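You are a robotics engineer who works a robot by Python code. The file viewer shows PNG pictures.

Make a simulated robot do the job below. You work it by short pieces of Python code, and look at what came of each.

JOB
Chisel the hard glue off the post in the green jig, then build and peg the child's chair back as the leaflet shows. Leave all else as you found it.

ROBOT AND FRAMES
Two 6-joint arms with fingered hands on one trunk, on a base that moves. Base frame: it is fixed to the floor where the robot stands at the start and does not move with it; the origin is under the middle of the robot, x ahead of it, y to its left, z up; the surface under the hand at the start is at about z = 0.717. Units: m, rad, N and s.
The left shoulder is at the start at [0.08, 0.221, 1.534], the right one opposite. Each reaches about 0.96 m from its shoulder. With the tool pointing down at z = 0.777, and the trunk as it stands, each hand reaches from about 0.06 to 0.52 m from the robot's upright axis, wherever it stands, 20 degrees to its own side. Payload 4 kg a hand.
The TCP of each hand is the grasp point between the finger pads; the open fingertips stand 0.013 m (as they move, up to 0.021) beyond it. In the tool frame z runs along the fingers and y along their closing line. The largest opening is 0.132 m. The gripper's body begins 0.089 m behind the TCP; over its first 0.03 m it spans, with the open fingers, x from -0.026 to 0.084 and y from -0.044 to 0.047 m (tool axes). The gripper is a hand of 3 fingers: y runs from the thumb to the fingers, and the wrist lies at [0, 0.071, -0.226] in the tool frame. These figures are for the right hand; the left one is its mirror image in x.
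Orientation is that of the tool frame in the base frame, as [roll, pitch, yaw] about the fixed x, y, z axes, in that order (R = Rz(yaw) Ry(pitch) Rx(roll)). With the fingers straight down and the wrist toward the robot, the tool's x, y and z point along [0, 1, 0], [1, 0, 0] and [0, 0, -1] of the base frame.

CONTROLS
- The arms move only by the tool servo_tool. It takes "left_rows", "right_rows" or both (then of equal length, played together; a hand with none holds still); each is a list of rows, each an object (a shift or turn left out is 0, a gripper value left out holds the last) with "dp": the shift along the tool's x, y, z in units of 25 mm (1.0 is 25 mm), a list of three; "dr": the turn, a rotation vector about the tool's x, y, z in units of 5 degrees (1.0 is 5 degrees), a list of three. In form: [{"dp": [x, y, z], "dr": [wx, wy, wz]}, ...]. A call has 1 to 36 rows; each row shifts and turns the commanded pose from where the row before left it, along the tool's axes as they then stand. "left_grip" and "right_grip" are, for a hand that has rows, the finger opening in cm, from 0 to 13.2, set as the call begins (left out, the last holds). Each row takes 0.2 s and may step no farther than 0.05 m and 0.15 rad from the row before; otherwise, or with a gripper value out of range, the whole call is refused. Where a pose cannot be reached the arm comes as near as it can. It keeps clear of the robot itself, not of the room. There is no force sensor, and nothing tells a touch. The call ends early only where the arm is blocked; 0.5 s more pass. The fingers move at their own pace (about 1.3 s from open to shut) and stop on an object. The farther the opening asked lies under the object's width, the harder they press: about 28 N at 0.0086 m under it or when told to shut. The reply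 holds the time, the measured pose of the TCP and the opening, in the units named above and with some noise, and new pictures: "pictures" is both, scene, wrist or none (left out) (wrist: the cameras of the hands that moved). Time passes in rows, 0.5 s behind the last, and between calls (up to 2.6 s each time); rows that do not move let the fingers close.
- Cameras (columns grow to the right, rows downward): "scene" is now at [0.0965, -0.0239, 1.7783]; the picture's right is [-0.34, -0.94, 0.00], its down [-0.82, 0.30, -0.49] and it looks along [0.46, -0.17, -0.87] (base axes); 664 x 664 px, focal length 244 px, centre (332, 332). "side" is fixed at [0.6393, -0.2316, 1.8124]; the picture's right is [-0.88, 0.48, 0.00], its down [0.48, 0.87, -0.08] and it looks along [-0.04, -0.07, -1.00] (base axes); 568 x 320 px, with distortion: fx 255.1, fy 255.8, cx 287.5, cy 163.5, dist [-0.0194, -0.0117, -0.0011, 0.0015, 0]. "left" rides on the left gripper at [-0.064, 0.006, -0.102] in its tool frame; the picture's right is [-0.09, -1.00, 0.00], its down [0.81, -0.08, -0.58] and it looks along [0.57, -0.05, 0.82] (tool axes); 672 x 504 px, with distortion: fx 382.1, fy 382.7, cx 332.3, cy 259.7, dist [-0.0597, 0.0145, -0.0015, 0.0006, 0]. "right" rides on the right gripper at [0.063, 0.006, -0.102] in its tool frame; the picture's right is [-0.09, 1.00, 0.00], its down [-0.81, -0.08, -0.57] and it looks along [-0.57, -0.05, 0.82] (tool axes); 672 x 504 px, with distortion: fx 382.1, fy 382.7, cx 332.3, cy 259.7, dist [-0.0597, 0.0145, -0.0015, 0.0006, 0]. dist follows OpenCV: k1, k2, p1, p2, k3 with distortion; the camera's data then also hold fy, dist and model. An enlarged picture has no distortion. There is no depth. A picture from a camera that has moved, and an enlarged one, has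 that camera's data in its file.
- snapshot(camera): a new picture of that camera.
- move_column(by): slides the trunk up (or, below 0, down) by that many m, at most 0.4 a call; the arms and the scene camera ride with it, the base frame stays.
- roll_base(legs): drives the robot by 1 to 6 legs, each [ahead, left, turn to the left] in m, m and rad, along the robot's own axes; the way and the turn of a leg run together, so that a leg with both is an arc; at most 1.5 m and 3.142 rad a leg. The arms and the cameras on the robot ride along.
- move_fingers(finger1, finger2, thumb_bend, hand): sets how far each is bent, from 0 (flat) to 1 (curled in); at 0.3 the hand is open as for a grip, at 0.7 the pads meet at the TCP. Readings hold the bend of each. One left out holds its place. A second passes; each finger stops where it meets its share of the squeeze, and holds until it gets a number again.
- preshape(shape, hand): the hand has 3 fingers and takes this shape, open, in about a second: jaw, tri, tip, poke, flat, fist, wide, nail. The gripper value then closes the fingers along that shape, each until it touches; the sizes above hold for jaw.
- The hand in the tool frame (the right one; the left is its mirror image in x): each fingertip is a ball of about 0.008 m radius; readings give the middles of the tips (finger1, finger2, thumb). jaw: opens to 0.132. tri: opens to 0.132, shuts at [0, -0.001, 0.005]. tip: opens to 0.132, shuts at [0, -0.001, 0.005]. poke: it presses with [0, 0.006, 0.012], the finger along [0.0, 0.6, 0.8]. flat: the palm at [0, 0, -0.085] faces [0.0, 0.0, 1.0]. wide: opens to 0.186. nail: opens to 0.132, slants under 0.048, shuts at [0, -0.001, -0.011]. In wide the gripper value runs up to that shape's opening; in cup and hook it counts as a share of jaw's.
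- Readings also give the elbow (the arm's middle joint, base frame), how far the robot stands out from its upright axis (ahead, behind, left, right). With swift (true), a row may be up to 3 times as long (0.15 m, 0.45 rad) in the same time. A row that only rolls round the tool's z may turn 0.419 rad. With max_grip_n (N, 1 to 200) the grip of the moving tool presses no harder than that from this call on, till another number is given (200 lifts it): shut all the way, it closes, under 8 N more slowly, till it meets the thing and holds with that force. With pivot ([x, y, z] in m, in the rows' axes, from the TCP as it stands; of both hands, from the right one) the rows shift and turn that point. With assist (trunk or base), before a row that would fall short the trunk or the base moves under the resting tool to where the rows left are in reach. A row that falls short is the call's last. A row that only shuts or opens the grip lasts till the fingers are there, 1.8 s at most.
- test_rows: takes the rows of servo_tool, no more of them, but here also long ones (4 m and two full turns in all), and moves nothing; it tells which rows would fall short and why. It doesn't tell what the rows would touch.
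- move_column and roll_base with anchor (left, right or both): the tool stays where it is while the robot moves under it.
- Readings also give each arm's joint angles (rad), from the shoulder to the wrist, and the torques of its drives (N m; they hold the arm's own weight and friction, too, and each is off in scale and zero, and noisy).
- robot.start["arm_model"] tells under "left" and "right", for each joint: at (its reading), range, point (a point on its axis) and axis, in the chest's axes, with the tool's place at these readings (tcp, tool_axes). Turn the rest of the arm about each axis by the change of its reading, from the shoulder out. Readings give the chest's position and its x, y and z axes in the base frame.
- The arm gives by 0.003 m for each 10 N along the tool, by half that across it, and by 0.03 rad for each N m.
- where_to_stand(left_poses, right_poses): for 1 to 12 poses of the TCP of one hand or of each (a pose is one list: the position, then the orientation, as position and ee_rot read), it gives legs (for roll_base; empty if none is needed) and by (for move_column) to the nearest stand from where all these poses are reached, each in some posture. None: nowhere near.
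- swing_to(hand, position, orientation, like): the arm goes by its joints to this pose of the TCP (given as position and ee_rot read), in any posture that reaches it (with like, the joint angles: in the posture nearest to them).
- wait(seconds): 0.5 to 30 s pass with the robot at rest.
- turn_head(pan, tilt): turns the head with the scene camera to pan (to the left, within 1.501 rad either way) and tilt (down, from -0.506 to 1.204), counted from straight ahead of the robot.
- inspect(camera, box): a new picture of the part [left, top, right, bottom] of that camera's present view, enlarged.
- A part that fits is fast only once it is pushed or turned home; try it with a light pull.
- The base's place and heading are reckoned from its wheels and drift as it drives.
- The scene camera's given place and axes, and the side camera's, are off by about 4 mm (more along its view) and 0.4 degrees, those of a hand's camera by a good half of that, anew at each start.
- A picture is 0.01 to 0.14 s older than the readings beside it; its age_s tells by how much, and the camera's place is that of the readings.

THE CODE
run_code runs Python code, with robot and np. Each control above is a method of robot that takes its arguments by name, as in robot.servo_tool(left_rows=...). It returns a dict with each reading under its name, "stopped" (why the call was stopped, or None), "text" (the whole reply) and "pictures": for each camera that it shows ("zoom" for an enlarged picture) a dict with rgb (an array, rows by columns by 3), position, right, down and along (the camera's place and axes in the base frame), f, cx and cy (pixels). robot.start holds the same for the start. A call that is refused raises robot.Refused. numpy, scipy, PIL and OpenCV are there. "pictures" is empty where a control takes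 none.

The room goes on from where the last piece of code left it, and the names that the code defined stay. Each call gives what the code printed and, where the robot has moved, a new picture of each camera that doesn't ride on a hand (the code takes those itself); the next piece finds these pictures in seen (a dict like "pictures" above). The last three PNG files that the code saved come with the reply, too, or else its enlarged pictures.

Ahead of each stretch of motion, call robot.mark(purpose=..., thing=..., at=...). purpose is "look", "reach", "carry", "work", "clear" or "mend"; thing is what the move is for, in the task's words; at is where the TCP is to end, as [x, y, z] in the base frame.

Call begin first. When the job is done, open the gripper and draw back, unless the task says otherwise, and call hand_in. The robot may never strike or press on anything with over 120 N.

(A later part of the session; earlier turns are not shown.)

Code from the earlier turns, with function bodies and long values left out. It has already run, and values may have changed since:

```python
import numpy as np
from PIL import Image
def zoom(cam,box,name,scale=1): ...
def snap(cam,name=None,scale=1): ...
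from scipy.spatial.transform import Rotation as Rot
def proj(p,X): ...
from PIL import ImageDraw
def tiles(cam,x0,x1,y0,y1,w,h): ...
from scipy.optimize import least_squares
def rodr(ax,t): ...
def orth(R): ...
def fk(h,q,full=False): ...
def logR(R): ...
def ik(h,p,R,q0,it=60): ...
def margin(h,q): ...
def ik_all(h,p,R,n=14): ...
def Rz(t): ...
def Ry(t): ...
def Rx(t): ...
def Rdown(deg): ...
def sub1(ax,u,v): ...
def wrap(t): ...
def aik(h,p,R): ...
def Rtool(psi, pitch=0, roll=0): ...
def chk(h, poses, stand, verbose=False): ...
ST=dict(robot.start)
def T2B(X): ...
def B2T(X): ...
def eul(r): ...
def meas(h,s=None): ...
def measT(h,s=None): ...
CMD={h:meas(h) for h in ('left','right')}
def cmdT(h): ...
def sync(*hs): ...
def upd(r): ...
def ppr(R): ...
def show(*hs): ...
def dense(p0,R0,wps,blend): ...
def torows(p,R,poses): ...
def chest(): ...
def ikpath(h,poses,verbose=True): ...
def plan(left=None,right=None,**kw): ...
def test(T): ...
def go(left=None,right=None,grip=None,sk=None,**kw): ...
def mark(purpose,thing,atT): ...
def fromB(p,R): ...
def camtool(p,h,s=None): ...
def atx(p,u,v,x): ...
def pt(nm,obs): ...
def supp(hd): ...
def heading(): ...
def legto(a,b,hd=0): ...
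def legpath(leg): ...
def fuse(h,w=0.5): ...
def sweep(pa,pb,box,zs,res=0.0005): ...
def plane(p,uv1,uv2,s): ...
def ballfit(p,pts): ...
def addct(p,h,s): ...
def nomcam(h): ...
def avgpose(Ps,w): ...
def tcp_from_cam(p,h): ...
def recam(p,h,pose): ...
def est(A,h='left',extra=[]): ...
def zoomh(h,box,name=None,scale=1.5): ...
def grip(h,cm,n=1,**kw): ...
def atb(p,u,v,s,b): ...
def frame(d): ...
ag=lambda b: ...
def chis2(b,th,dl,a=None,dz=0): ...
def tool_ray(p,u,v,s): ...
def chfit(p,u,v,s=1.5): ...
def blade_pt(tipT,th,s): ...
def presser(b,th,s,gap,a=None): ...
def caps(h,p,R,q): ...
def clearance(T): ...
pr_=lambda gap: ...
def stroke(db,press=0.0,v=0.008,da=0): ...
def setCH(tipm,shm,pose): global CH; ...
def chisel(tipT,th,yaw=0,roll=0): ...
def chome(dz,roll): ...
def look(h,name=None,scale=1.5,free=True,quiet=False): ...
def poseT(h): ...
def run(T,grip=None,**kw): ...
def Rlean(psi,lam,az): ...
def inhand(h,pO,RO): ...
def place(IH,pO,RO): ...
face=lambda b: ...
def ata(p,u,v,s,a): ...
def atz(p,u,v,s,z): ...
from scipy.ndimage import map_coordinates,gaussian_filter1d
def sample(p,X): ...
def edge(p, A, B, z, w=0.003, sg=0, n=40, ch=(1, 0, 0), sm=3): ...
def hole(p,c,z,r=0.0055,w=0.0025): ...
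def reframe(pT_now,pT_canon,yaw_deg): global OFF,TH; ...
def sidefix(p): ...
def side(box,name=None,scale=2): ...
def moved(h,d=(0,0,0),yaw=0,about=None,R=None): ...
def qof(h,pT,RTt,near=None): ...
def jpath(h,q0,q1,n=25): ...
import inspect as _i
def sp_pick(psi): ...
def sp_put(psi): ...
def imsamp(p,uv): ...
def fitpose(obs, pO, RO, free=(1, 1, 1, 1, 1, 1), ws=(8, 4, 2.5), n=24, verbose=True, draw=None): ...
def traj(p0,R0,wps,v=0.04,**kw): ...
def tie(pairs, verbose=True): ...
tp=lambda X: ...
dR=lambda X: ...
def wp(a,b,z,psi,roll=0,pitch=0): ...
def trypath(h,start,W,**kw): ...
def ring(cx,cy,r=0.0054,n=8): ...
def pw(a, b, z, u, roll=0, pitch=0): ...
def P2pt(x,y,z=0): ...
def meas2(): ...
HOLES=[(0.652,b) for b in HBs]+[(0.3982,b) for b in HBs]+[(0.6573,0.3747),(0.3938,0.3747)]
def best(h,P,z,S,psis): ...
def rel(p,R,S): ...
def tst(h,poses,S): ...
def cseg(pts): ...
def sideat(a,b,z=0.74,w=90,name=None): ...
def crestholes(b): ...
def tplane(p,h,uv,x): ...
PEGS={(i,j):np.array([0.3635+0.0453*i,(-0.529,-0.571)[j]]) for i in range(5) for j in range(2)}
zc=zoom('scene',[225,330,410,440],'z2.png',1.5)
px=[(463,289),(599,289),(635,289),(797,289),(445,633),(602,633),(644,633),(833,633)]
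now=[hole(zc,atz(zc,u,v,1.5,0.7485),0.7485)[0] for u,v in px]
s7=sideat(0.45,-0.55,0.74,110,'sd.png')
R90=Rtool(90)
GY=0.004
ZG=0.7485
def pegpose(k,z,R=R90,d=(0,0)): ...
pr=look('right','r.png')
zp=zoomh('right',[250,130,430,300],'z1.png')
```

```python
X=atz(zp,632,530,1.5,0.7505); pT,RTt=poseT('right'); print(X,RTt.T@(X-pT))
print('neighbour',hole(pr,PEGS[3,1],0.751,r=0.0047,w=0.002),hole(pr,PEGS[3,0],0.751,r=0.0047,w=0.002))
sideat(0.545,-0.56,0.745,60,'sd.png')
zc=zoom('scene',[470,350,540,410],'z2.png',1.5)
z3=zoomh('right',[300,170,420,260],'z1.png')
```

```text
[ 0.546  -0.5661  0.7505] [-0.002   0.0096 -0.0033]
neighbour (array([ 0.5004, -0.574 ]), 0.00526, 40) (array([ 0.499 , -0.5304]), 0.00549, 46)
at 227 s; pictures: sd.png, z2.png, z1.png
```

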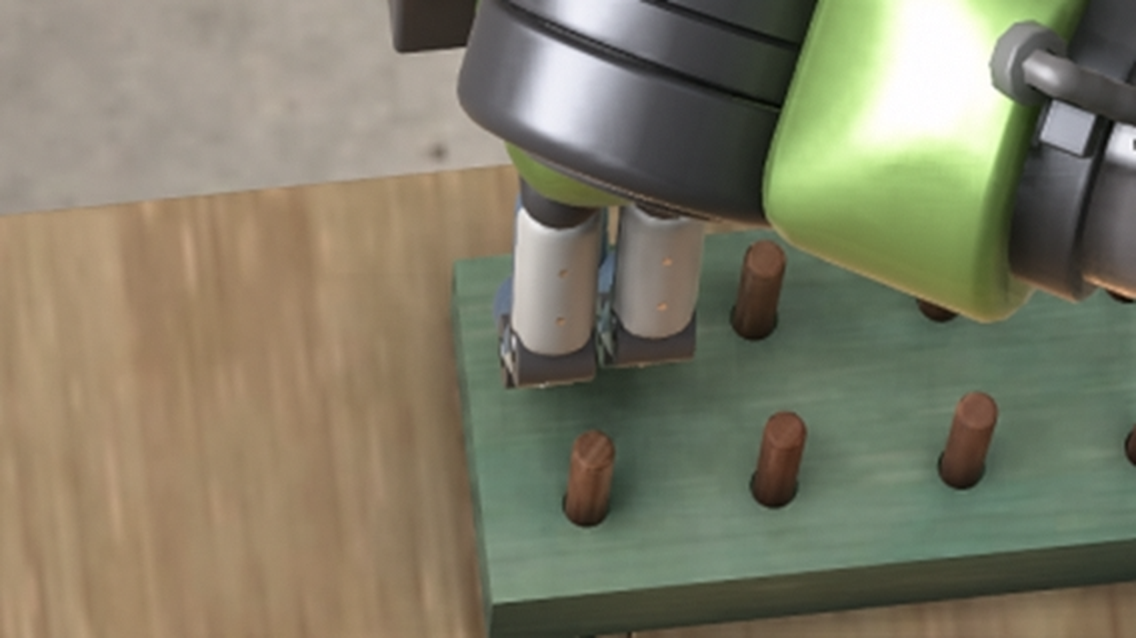

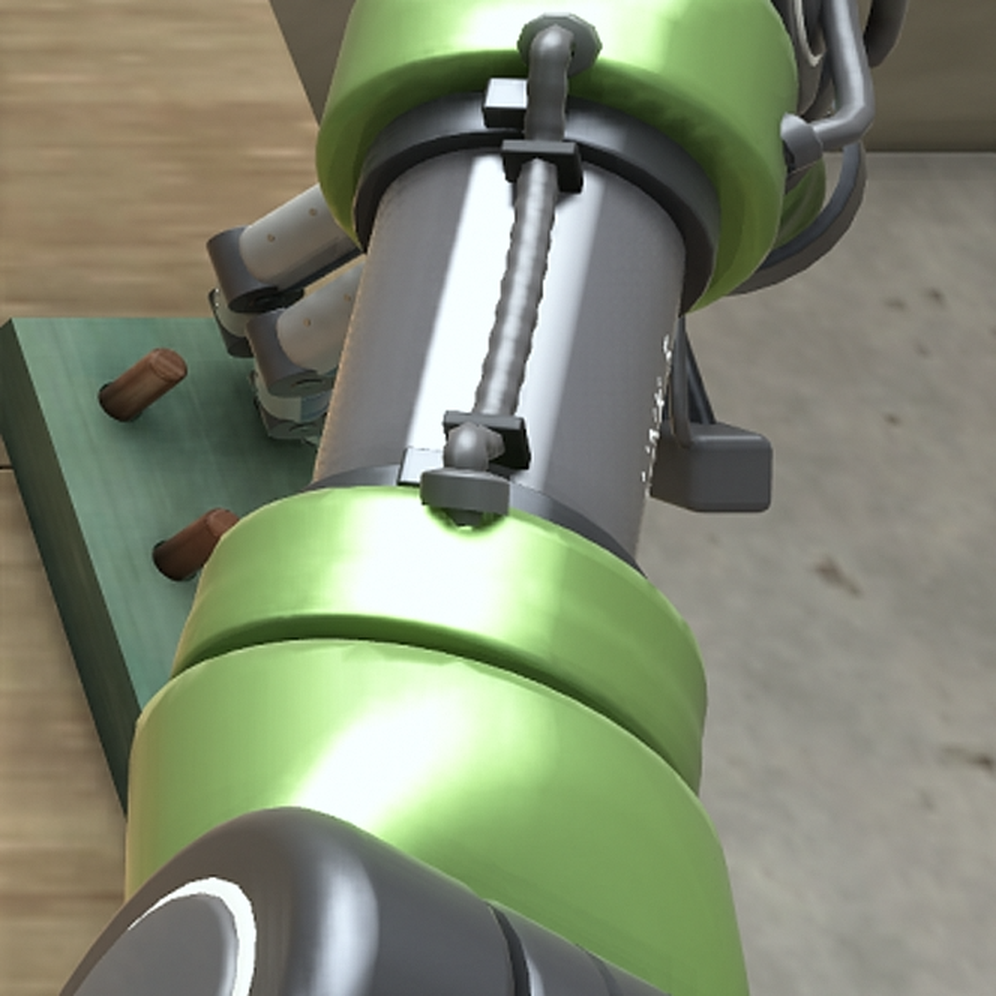

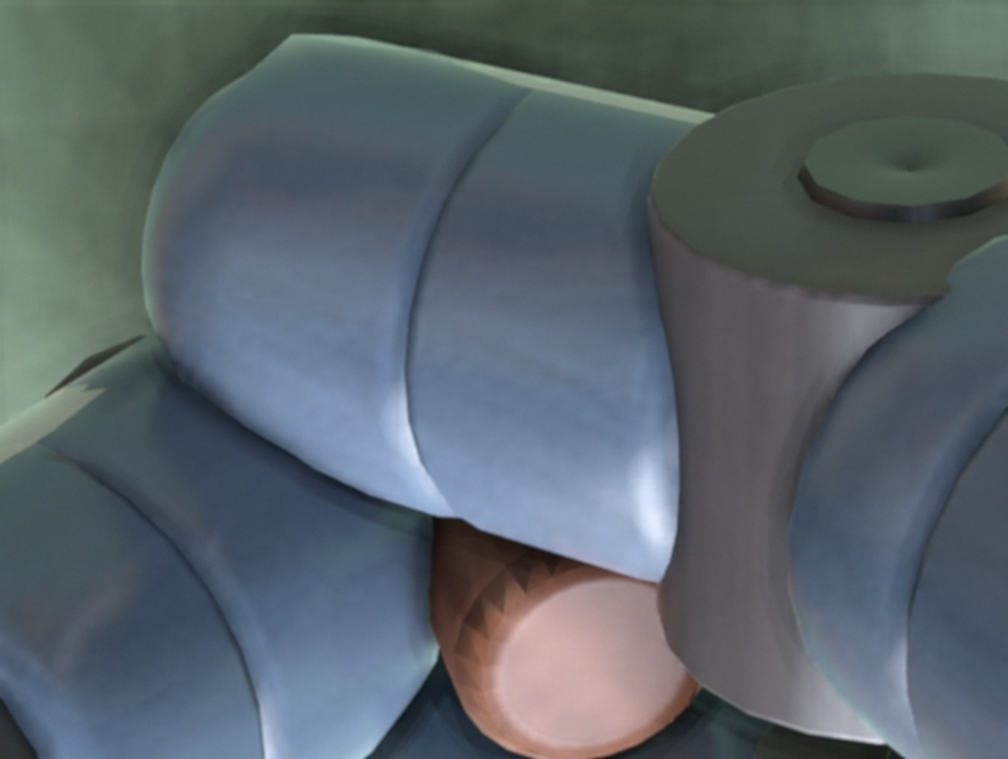

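```python
mark('mend','peg',[0.5508,-0.572,0.7475])
T=plan(right=[([0.5508,-0.5718,0.7475],R90)],v=0.004); T['right']=[CMD['right']]+list(T['right'])
run(T,grip={'right':1.8})
pr=look('right','r.png'); zp=zoomh('right',[250,130,430,300],'z1.png')
print(ST['right_fingertips'],ST['right_bend'])
```

```text
right at [ 0.5519 -0.5717  0.7478] [90.38  0.08  0.01] dev mm [1.1 0.1 0.3] deg [-0.01  0.08  0.38] tq [ 0.56 19.49  8.26 -0.32  0.39  0.01] w 0.0183
[[0.0124, 0.0169, 0.0052], [-0.0113, 0.0168, 0.0049], [-0.0009, -0.0188, 0.0038]] [0.64, 0.64, 0.64]
at 229 s; pictures: scene, side, r.png, z1.png
```

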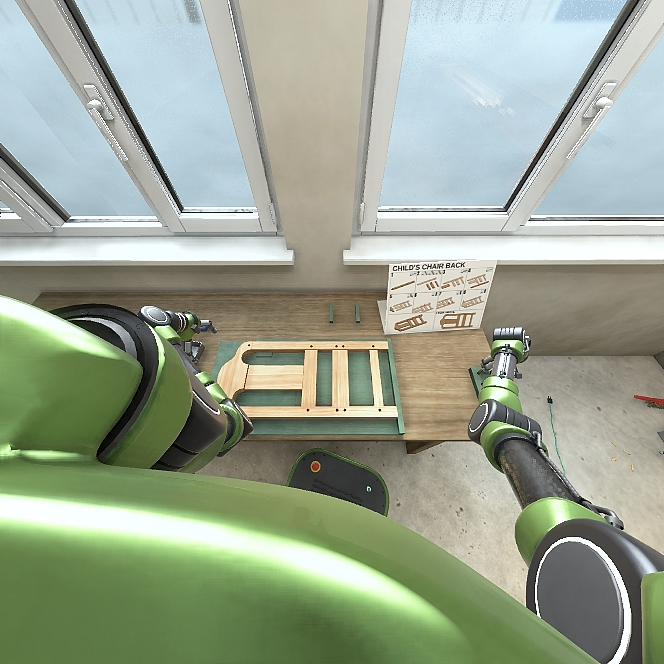

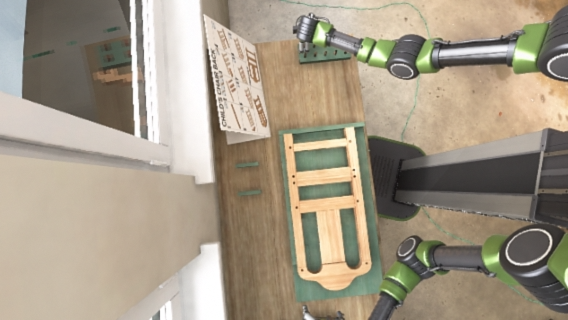

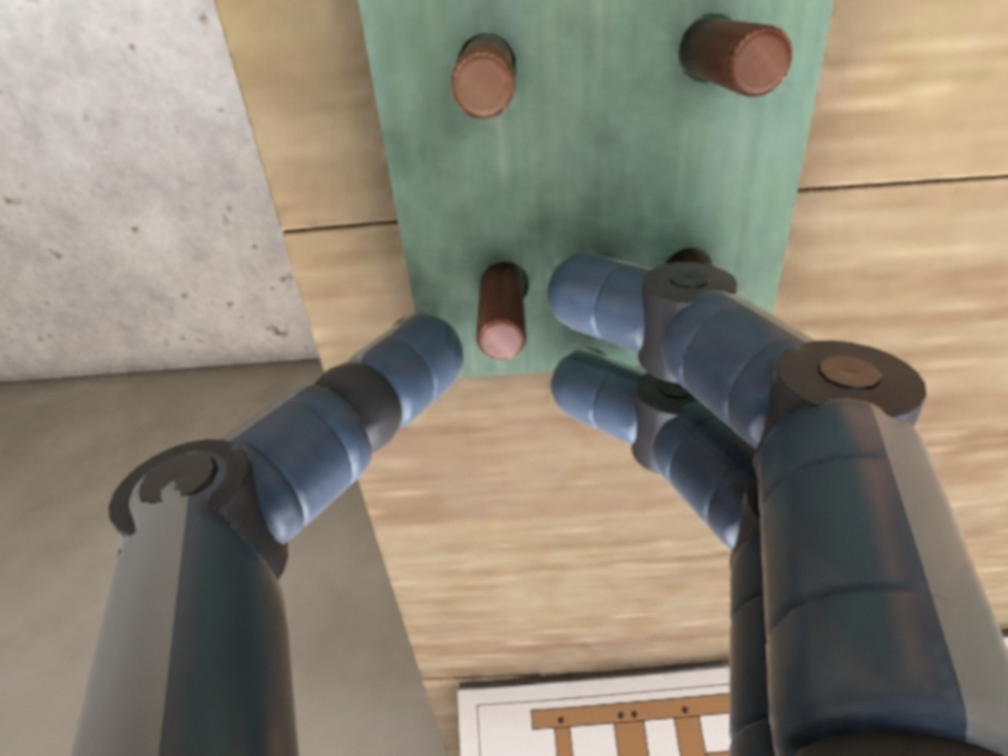

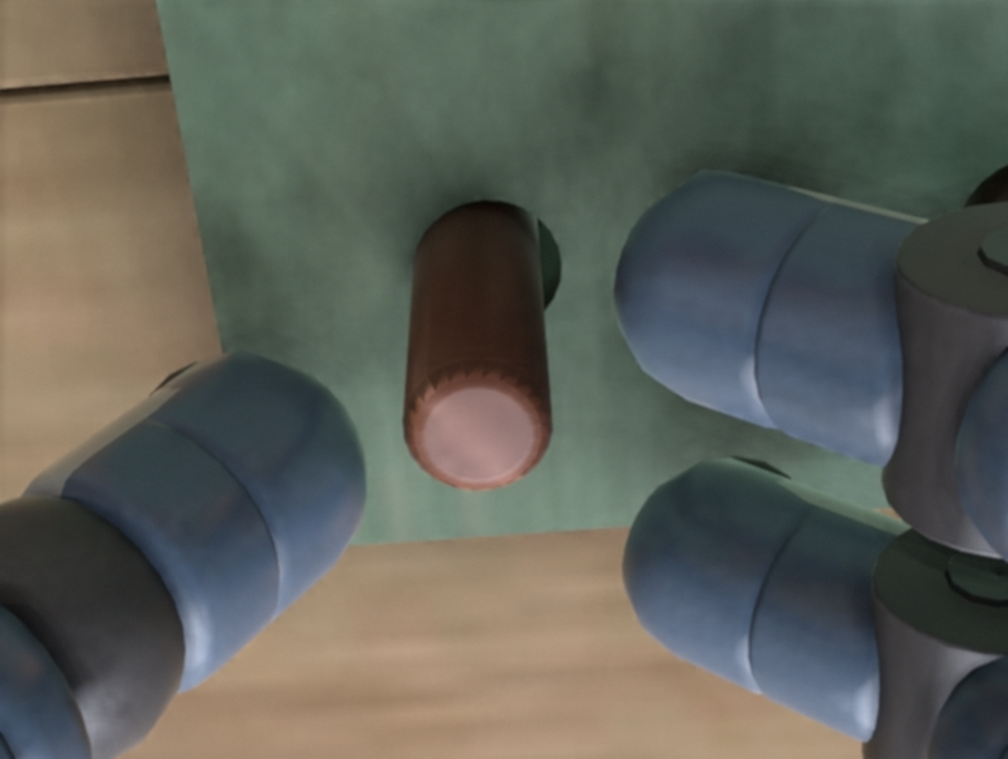

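```python
def tool(h,X): pT,RTt=poseT(h); return RTt.T@(np.array(X)-pT)
top=hole(zp,atz(zp,478,432,1.5,0.7505),0.7505,r=0.0047,w=0.0012); print(top,tool('right',[*top[0],0.7505]),tool('right',atz(zp,480,435,1.5,0.751)), 'hole',tool('right',atz(zp,488,266,1.5,0.7255)))
mark('reach','peg',[0.5508,-0.572,0.7475])
r=upd(robot.move_fingers(finger1=0.70,thumb_bend=0.70,hand='right')); print(ST['right_fingertips'],ST['right_bend'],ST['right_width'])
pr=look('right','r.png'); zp=zoomh('right',[250,130,430,300],'z1.png')
```

```text
(array([ 0.5436, -0.572 ]), 0.00492, 48) [ 0.0079 -0.0002 -0.0028] [ 0.0066 -0.0003 -0.0033] hole [0.0071 0.0006 0.0222]
[[0.012, 0.0089, 0.006], [-0.0113, 0.0168, 0.0049], [0.0005, -0.008, 0.0034]] [0.69, 0.64, 0.7] 0.0075
  right at [ 0.5519 -0.5716  0.7478] [90.39  0.02 -0.  ] dev mm [0.4 0.2 0.1] deg [ 0.01 -0.04  0.16] tq [ 0.64 19.55  7.64 -0.43  0.36  0.06] w 0.0075
at 230 s; pictures: scene, side, r.png, z1.png
```

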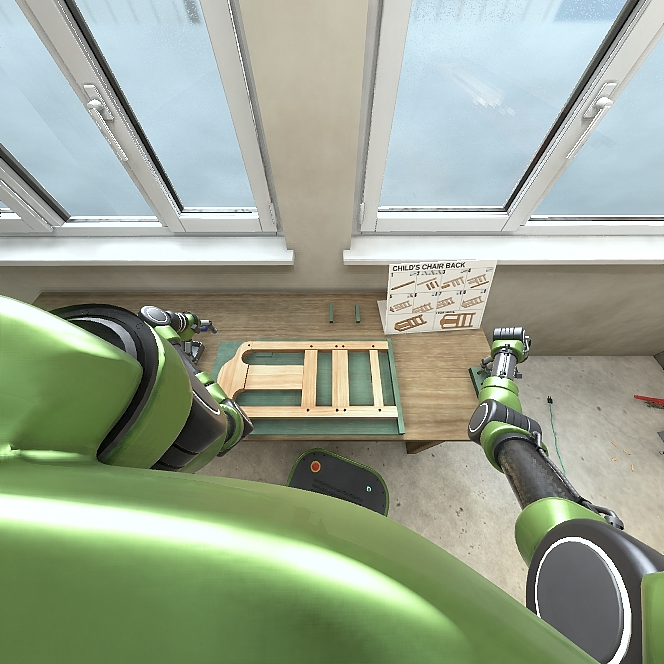

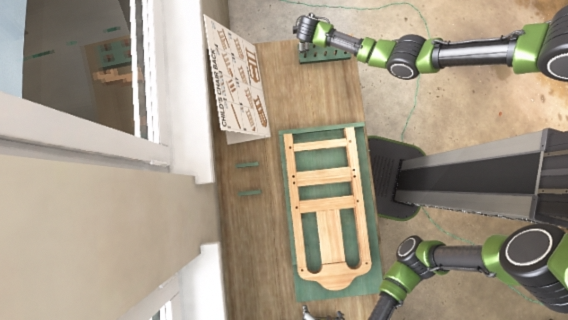

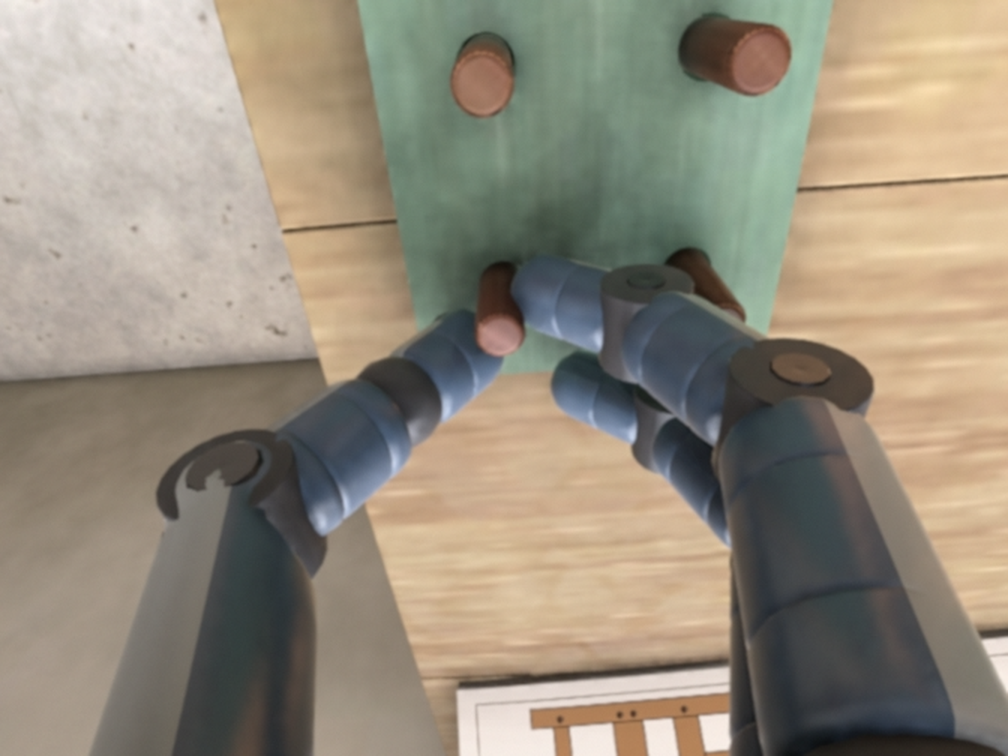

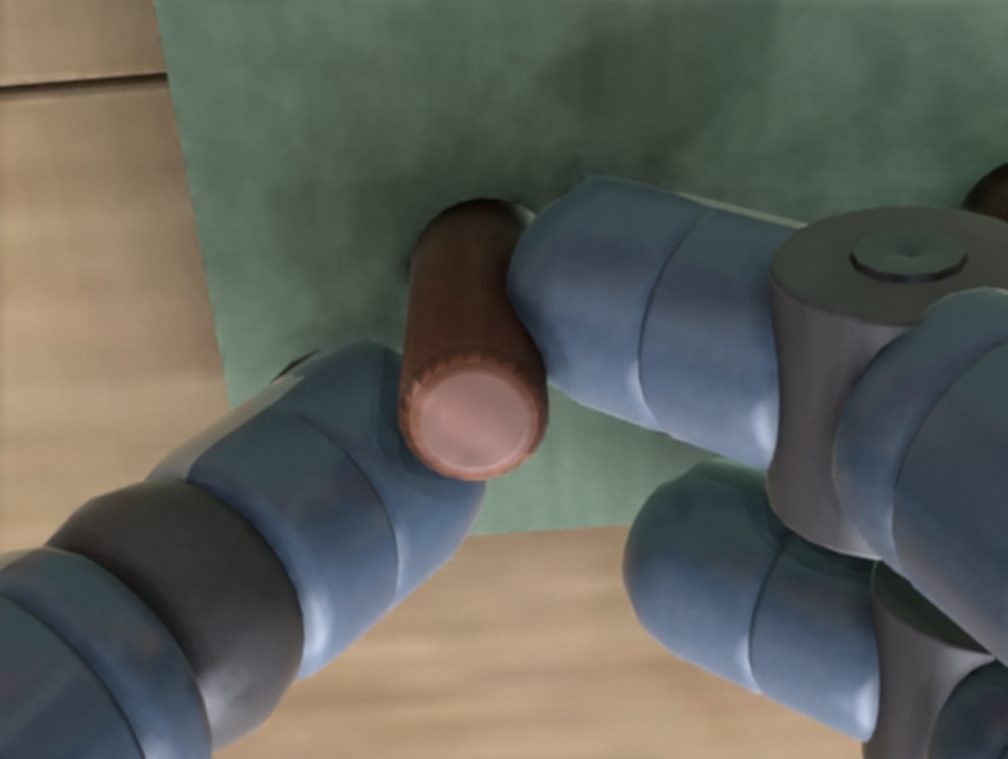

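```python
mark('carry','peg',[0.652,-0.128,0.765])
go(right=[moved('right',(0,0,0.05))],v=0.012,acc=0.3)
pr=look('right','r.png'); zp=zoomh('right',[250,130,430,300],'z1.png')
print(ST['right_fingertips'],ST['right_bend'])
zc=zoom('scene',[460,345,530,405],'z2.png',1.5)
```

```text
right at [ 0.5523 -0.5727  0.7974] [90.34 -0.04 -0.01] dev mm [ 0.5 -1.  -0.4] deg [ 0.02 -0.07  0.  ] tq [ 0.22 18.24  8.44 -0.35  0.26 -0.01] w 0.0072
[[0.012, 0.0089, 0.006], [-0.0113, 0.0168, 0.0049], [0.0005, -0.008, 0.0034]] [0.69, 0.64, 0.7]
at 232 s; pictures: scene, side, r.png, z1.png, z2.png
```

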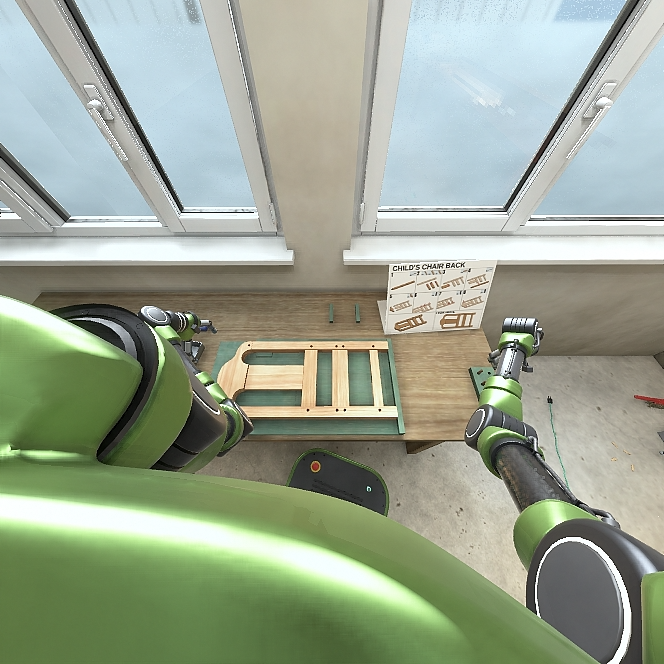

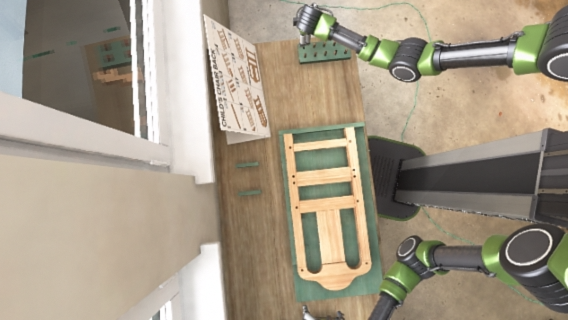

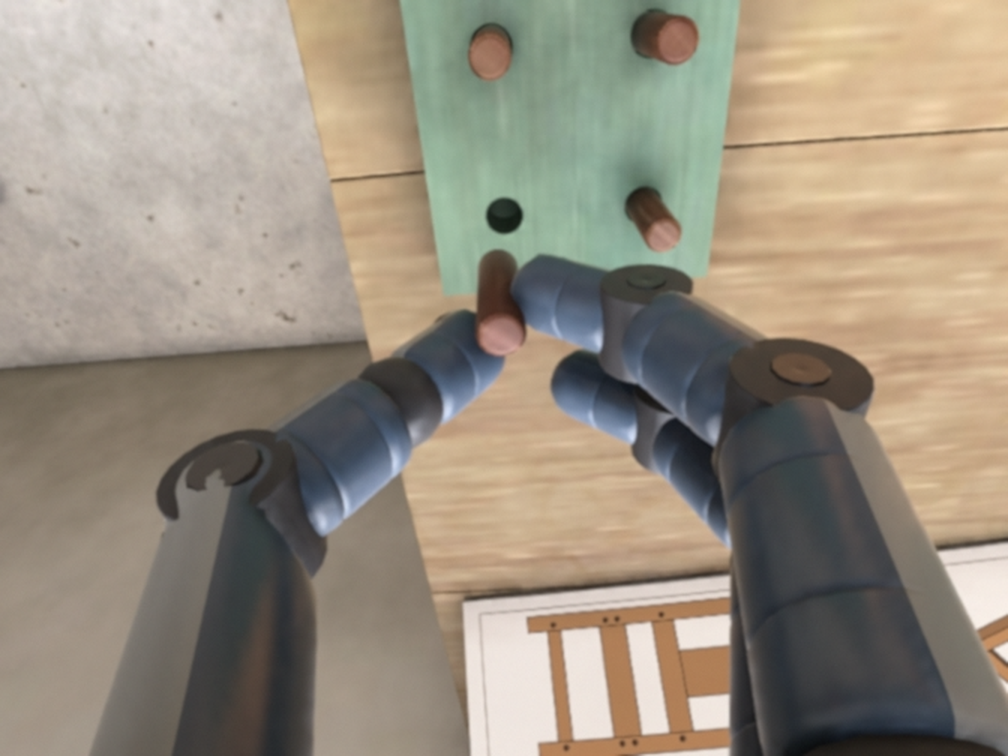

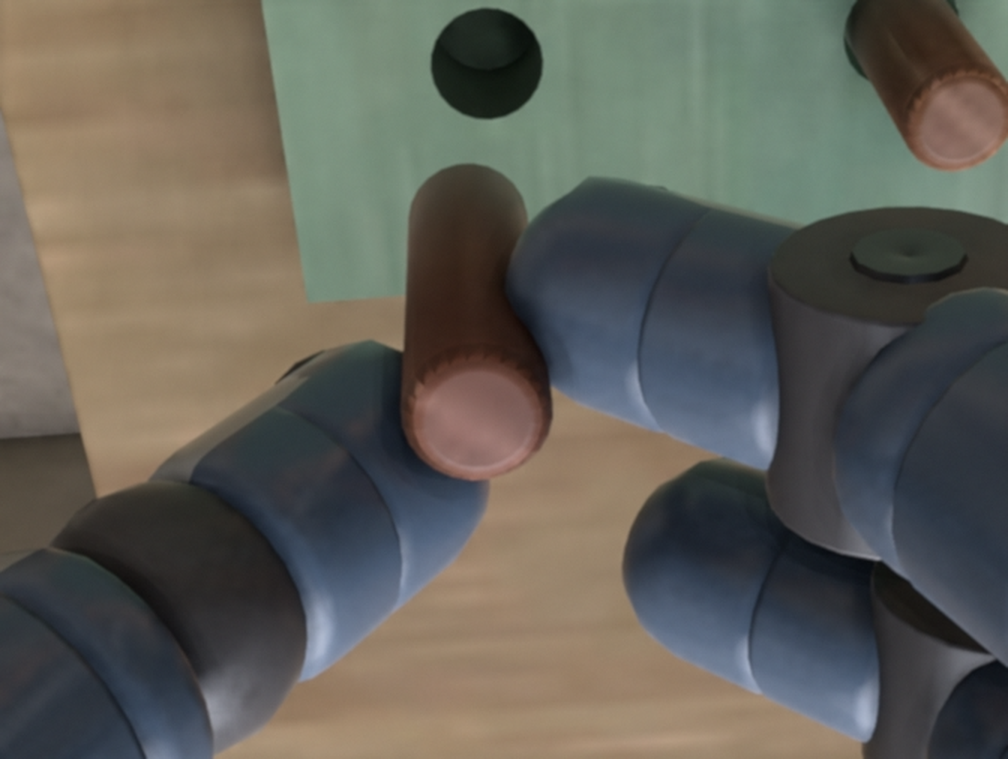

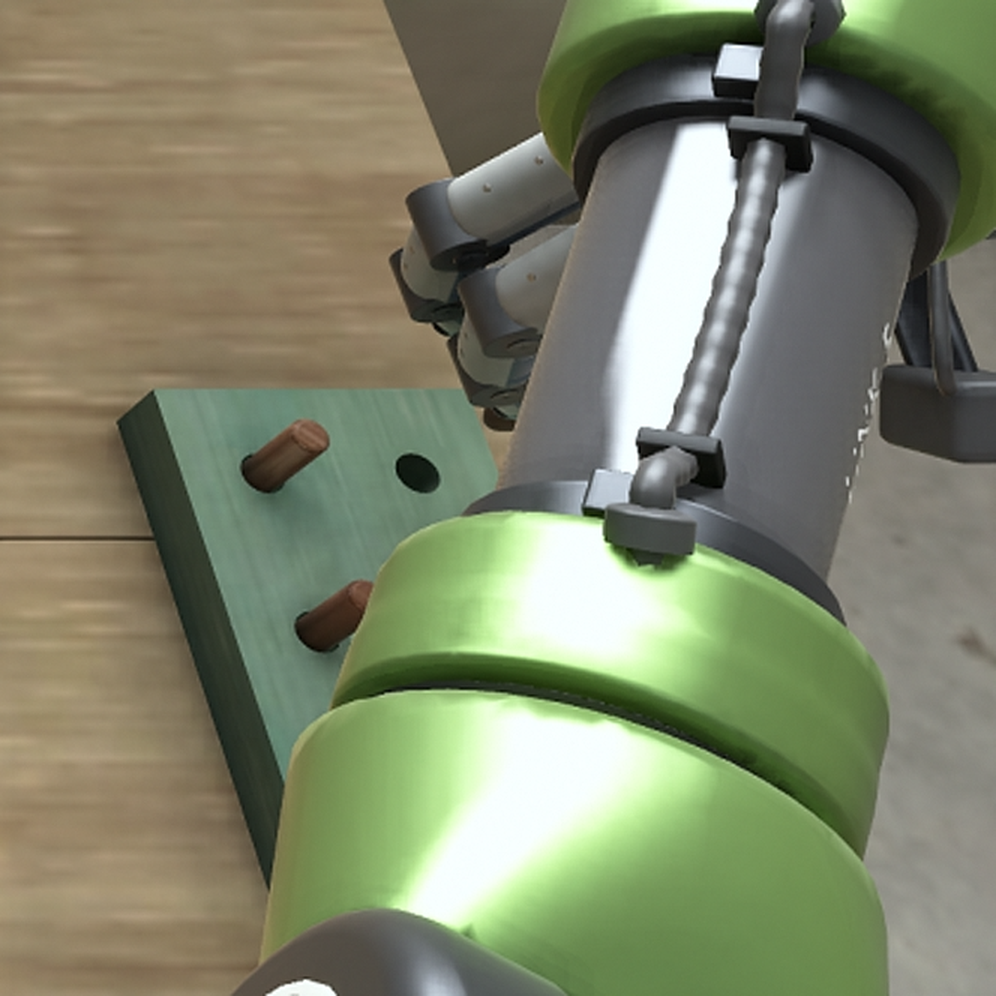

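```python
H=hole(zp,atz(zp,487,63,1.5,0.7255),0.7255,r=0.0058,w=0.0015); print(H)
print('bottom',ata(zp,487,70,1.5,H[0][0]+H[1]))
from scipy.spatial import ConvexHull
RP=0.00493; LP=0.040
def pegverts(top,d,L):
    d=d/np.linalg.norm(d); e1=np.cross(d,[0,1,0]); e1/=np.linalg.norm(e1); e2=np.cross(d,e1); th=np.linspace(0,2*np.pi,72,endpoint=False); C=np.cos(th)[:,None]*e1+np.sin(th)[:,None]*e2
    return np.concatenate([top+s*d+r*C for s,r in ((0,RP-0.0009),(0.001,RP),(L-0.001,RP),(L,RP-0.0009))])
def fitpeg(p,h,x0,L=None,zs=0.3,name=None,ws=(10,5,2.5),fitL=False):
    # x0: top x,y,z and tip x,y in the tool frame, in mm
    L=L or LP; pT,RTt=poseT(h); x=np.array(x0,float); z0=x[2]
    def uvs(x):
        top=x[:3]*1e-3; dx=(x[3:5]-x[:2])*1e-3; d=np.array([*dx,np.sqrt(max(L*L-dx@dx,1e-6))])
        return proj(p,T2B(pT+pegverts(top,d,L)@RTt.T))
    for w in ws:
        U=uvs(x); hv=U[ConvexHull(U).vertices]; hv=np.r_[hv,hv[:1]]; s_=np.r_[0,np.cumsum(np.linalg.norm(np.diff(hv,axis=0),axis=1))]
        t=np.linspace(0,s_[-1],160,endpoint=False); at=lambda t:np.c_[np.interp(t%s_[-1],s_,hv[:,0]),np.interp(t%s_[-1],s_,hv[:,1])]
        P=at(t); d=at(t+1.5)-at(t-1.5); d/=np.linalg.norm(d,axis=1)[:,None]; nn=np.c_[d[:,1],-d[:,0]]; nn*=np.sign(((P-P.mean(0))*nn).sum(1))[:,None]
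        s=np.arange(-w,w+.01,0.2); S=P[:,None]+s[None,:,None]*nn[:,None]
        I=np.log(sum(imsamp(p,S+k*d[:,None]) for k in(-1,0,1))/3+8)
        G=gaussian_filter1d(I,4,axis=1,order=1); g=np.linalg.norm(G,axis=2)+1.5*np.maximum(G[...,2]-G[...,0],0); j=g.argmax(1); Q=P+s[j][:,None]*nn
        ins=imsamp(p,Q-3.5*nn); ins2=imsamp(p,P-(w+3)*nn); ok=(ins[:,0]>1.12*ins[:,2])&(ins[:,0]>1.12*ins[:,1])&(ins2[:,0]>1.1*ins2[:,2])&(j>0)&(j<len(s)-1)
        res=lambda x:np.r_[(Q[ok]*nn[ok]).sum(1)-(uvs(x)@nn[ok].T).max(0),(x[2]-z0)/zs]
        x=least_squares(res,x,loss='soft_l1',f_scale=0.4).x
    r=res(x)[:-1]; dx=x[3:5]-x[:2]
    print(' peg top',np.round(x[:3],2),'tip',np.round(x[3:5],2),'tilt deg',np.round(np.degrees(dx/L/1e3),1),'n',ok.sum(),'res %.2f'%np.median(np.abs(r)))
    if name:
        im=Image.fromarray(p['rgb']).resize((int(p['rgb'].shape[1]*1.5),int(p['rgb'].shape[0]*1.5)),Image.LANCZOS); dr=ImageDraw.Draw(im); U=uvs(x)
        for u,v in (U[ConvexHull(U).vertices][::3]+.5)*1.5: dr.ellipse([u-1,v-1,u+1,v+1],fill=(0,255,255))
        for u,v in (Q[ok]+.5)*1.5: dr.point([u,v],fill=(255,255,0))
        im.save(name)
    return x
for L in (0.036,0.038,0.040,0.042):
    x=fitpeg(zp,'right',[7.6,-0.3,-3.0,7.2,-0.6],L=L,zs=3,name='z1.png' if L==0.04 else None)
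```

```text
(array([ 0.5454, -0.5715]), 0.00575, 48)
bottom [ 0.5511 -0.5718  0.71  ]
 peg top [ 9.22 -0.31 -5.95] tip [ 8.17 -0.81] tilt deg [-1.7 -0.8] n 102 res 0.32
 peg top [ 9.31 -0.31 -5.96] tip [ 7.31 -0.96] tilt deg [-3. -1.] n 104 res 0.32
 peg top [ 9.45 -0.3  -6.16] tip [ 7.12 -0.85] tilt deg [-3.3 -0.8] n 101 res 0.26
 peg top [ 9.37 -0.3  -5.96] tip [ 6.36 -1.01] tilt deg [-4.1 -1. ] n 99 res 0.31
at 232 s; pictures: z1.png
```

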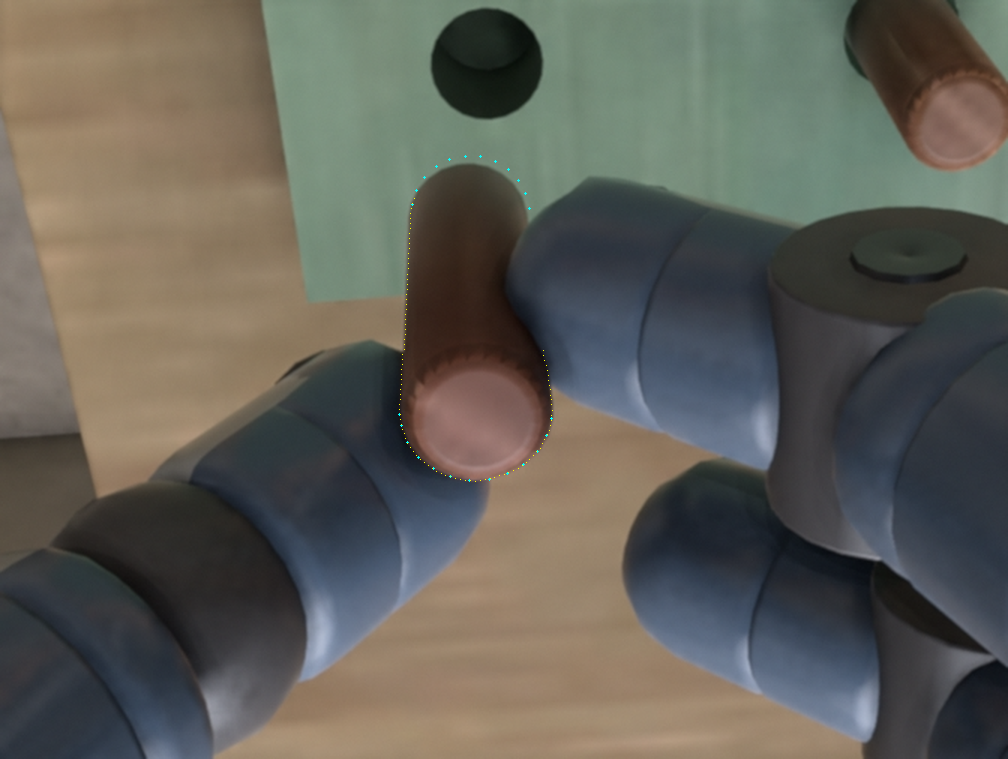

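```python
RP=0.005; LP=0.041
src=_i.getsource(fitpeg).replace("(ins[:,0]>1.12*ins[:,2])&(ins[:,0]>1.12*ins[:,1])&(ins2[:,0]>1.1*ins2[:,2])","(ins[:,0]>1.08*ins[:,2])&(ins[:,0]>0.98*ins[:,1])&(ins2[:,0]>1.08*ins2[:,2])")
exec(src)
XP=fitpeg(zp,'right',[8.3,-0.3,-4.2,6.0,-0.9],zs=1.0,name='z1.png')
def pegplace(XP,tipT,psi,level=True):
    top=XP[:3]*1e-3; dx=(XP[3:5]-XP[:2])*1e-3; d=np.array([*dx,np.sqrt(LP*LP-dx@dx)]); tip=top+d; d/=LP
    R=Rtool(psi)
    if level: R=R@Rot.align_vectors([[0,0,1]],[d])[0].as_matrix()
    return np.array(tipT)-R@tip,R
HC=np.array([0.652,-0.128]); tg=pegplace(XP,[*HC,0.7485+0.008],100); print(tg[0],ppr(tg[1]))
T=plan(right=[([0.575,-0.45,0.82],Rtool(92)),(tg[0]+[-0.01,-0.05,0.02],tg[1]),tg],v=0.045); test(T)
```

```text
peg top [ 8.8  -0.35 -4.85] tip [ 5.45 -1.22] tilt deg [-4.7 -1.2] n 138 res 0.23
[ 0.6602 -0.1261  0.792 ] [100.0497   4.6777  -1.2177]
   right 12 rows; margins [1.3  1.44 0.68 2.18 0.4  0.97] elbow min 0.71 jump 0.14 end [-0.57  0.73  0.71 -0.67 -1.56 -1.5 ]
  test: every row is in reach
right fingertips at the last pose, as now bent (base frame): [[0.539, -0.366, 0.786], [0.564, -0.365, 0.786], [0.546, -0.388, 0.787]]
at 232 s; pictures: scene, side, z1.png
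```

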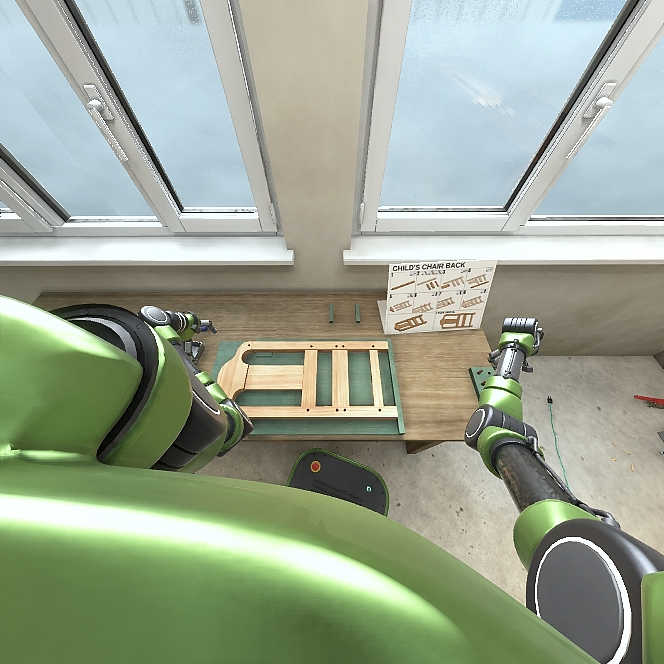

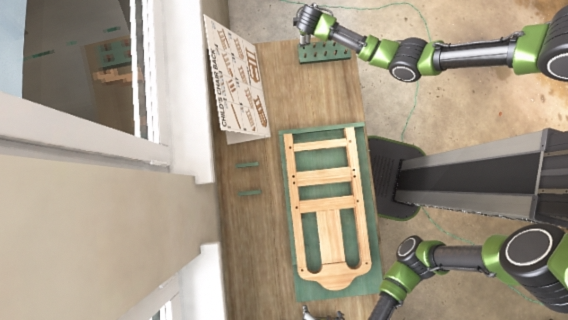

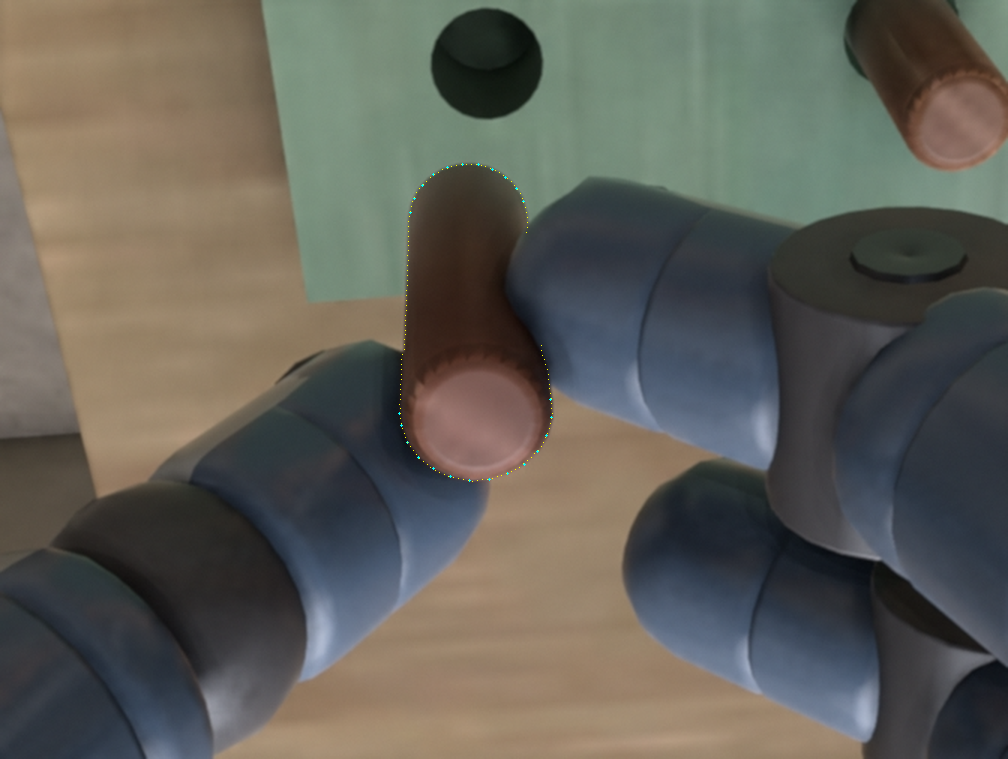

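```python
run(T)
pr=look('right','r.png'); zp=zoomh('right',[270,110,410,250],'z1.png')
print(zp['rgb'].shape)
XP=fitpeg(zp,'right',XP,zs=0.5,ws=(8,4,2.5))
u,v=proj(snap('scene'),T2B([0.652,-0.128,0.77])); zc=zoom('scene',[int(u-20),int(v-20),int(u+20),int(v+20)],'z2.png',1.5)
```

```text
right at [ 0.6626 -0.1265  0.7919] [99.75  4.85 -1.02] dev mm [ 2.5 -0.4 -0. ] deg [-0.23  0.13 -0.28] tq [ 0.94 20.48  8.11 -0.42  0.03 -0.02] w 0.0072
(506, 672, 3)
 peg top [ 8.56 -0.33 -4.66] tip [ 5.27 -1.39] tilt deg [-4.6 -1.5] n 140 res 0.34
at 236 s; pictures: scene, side, r.png, z1.png, z2.png
```

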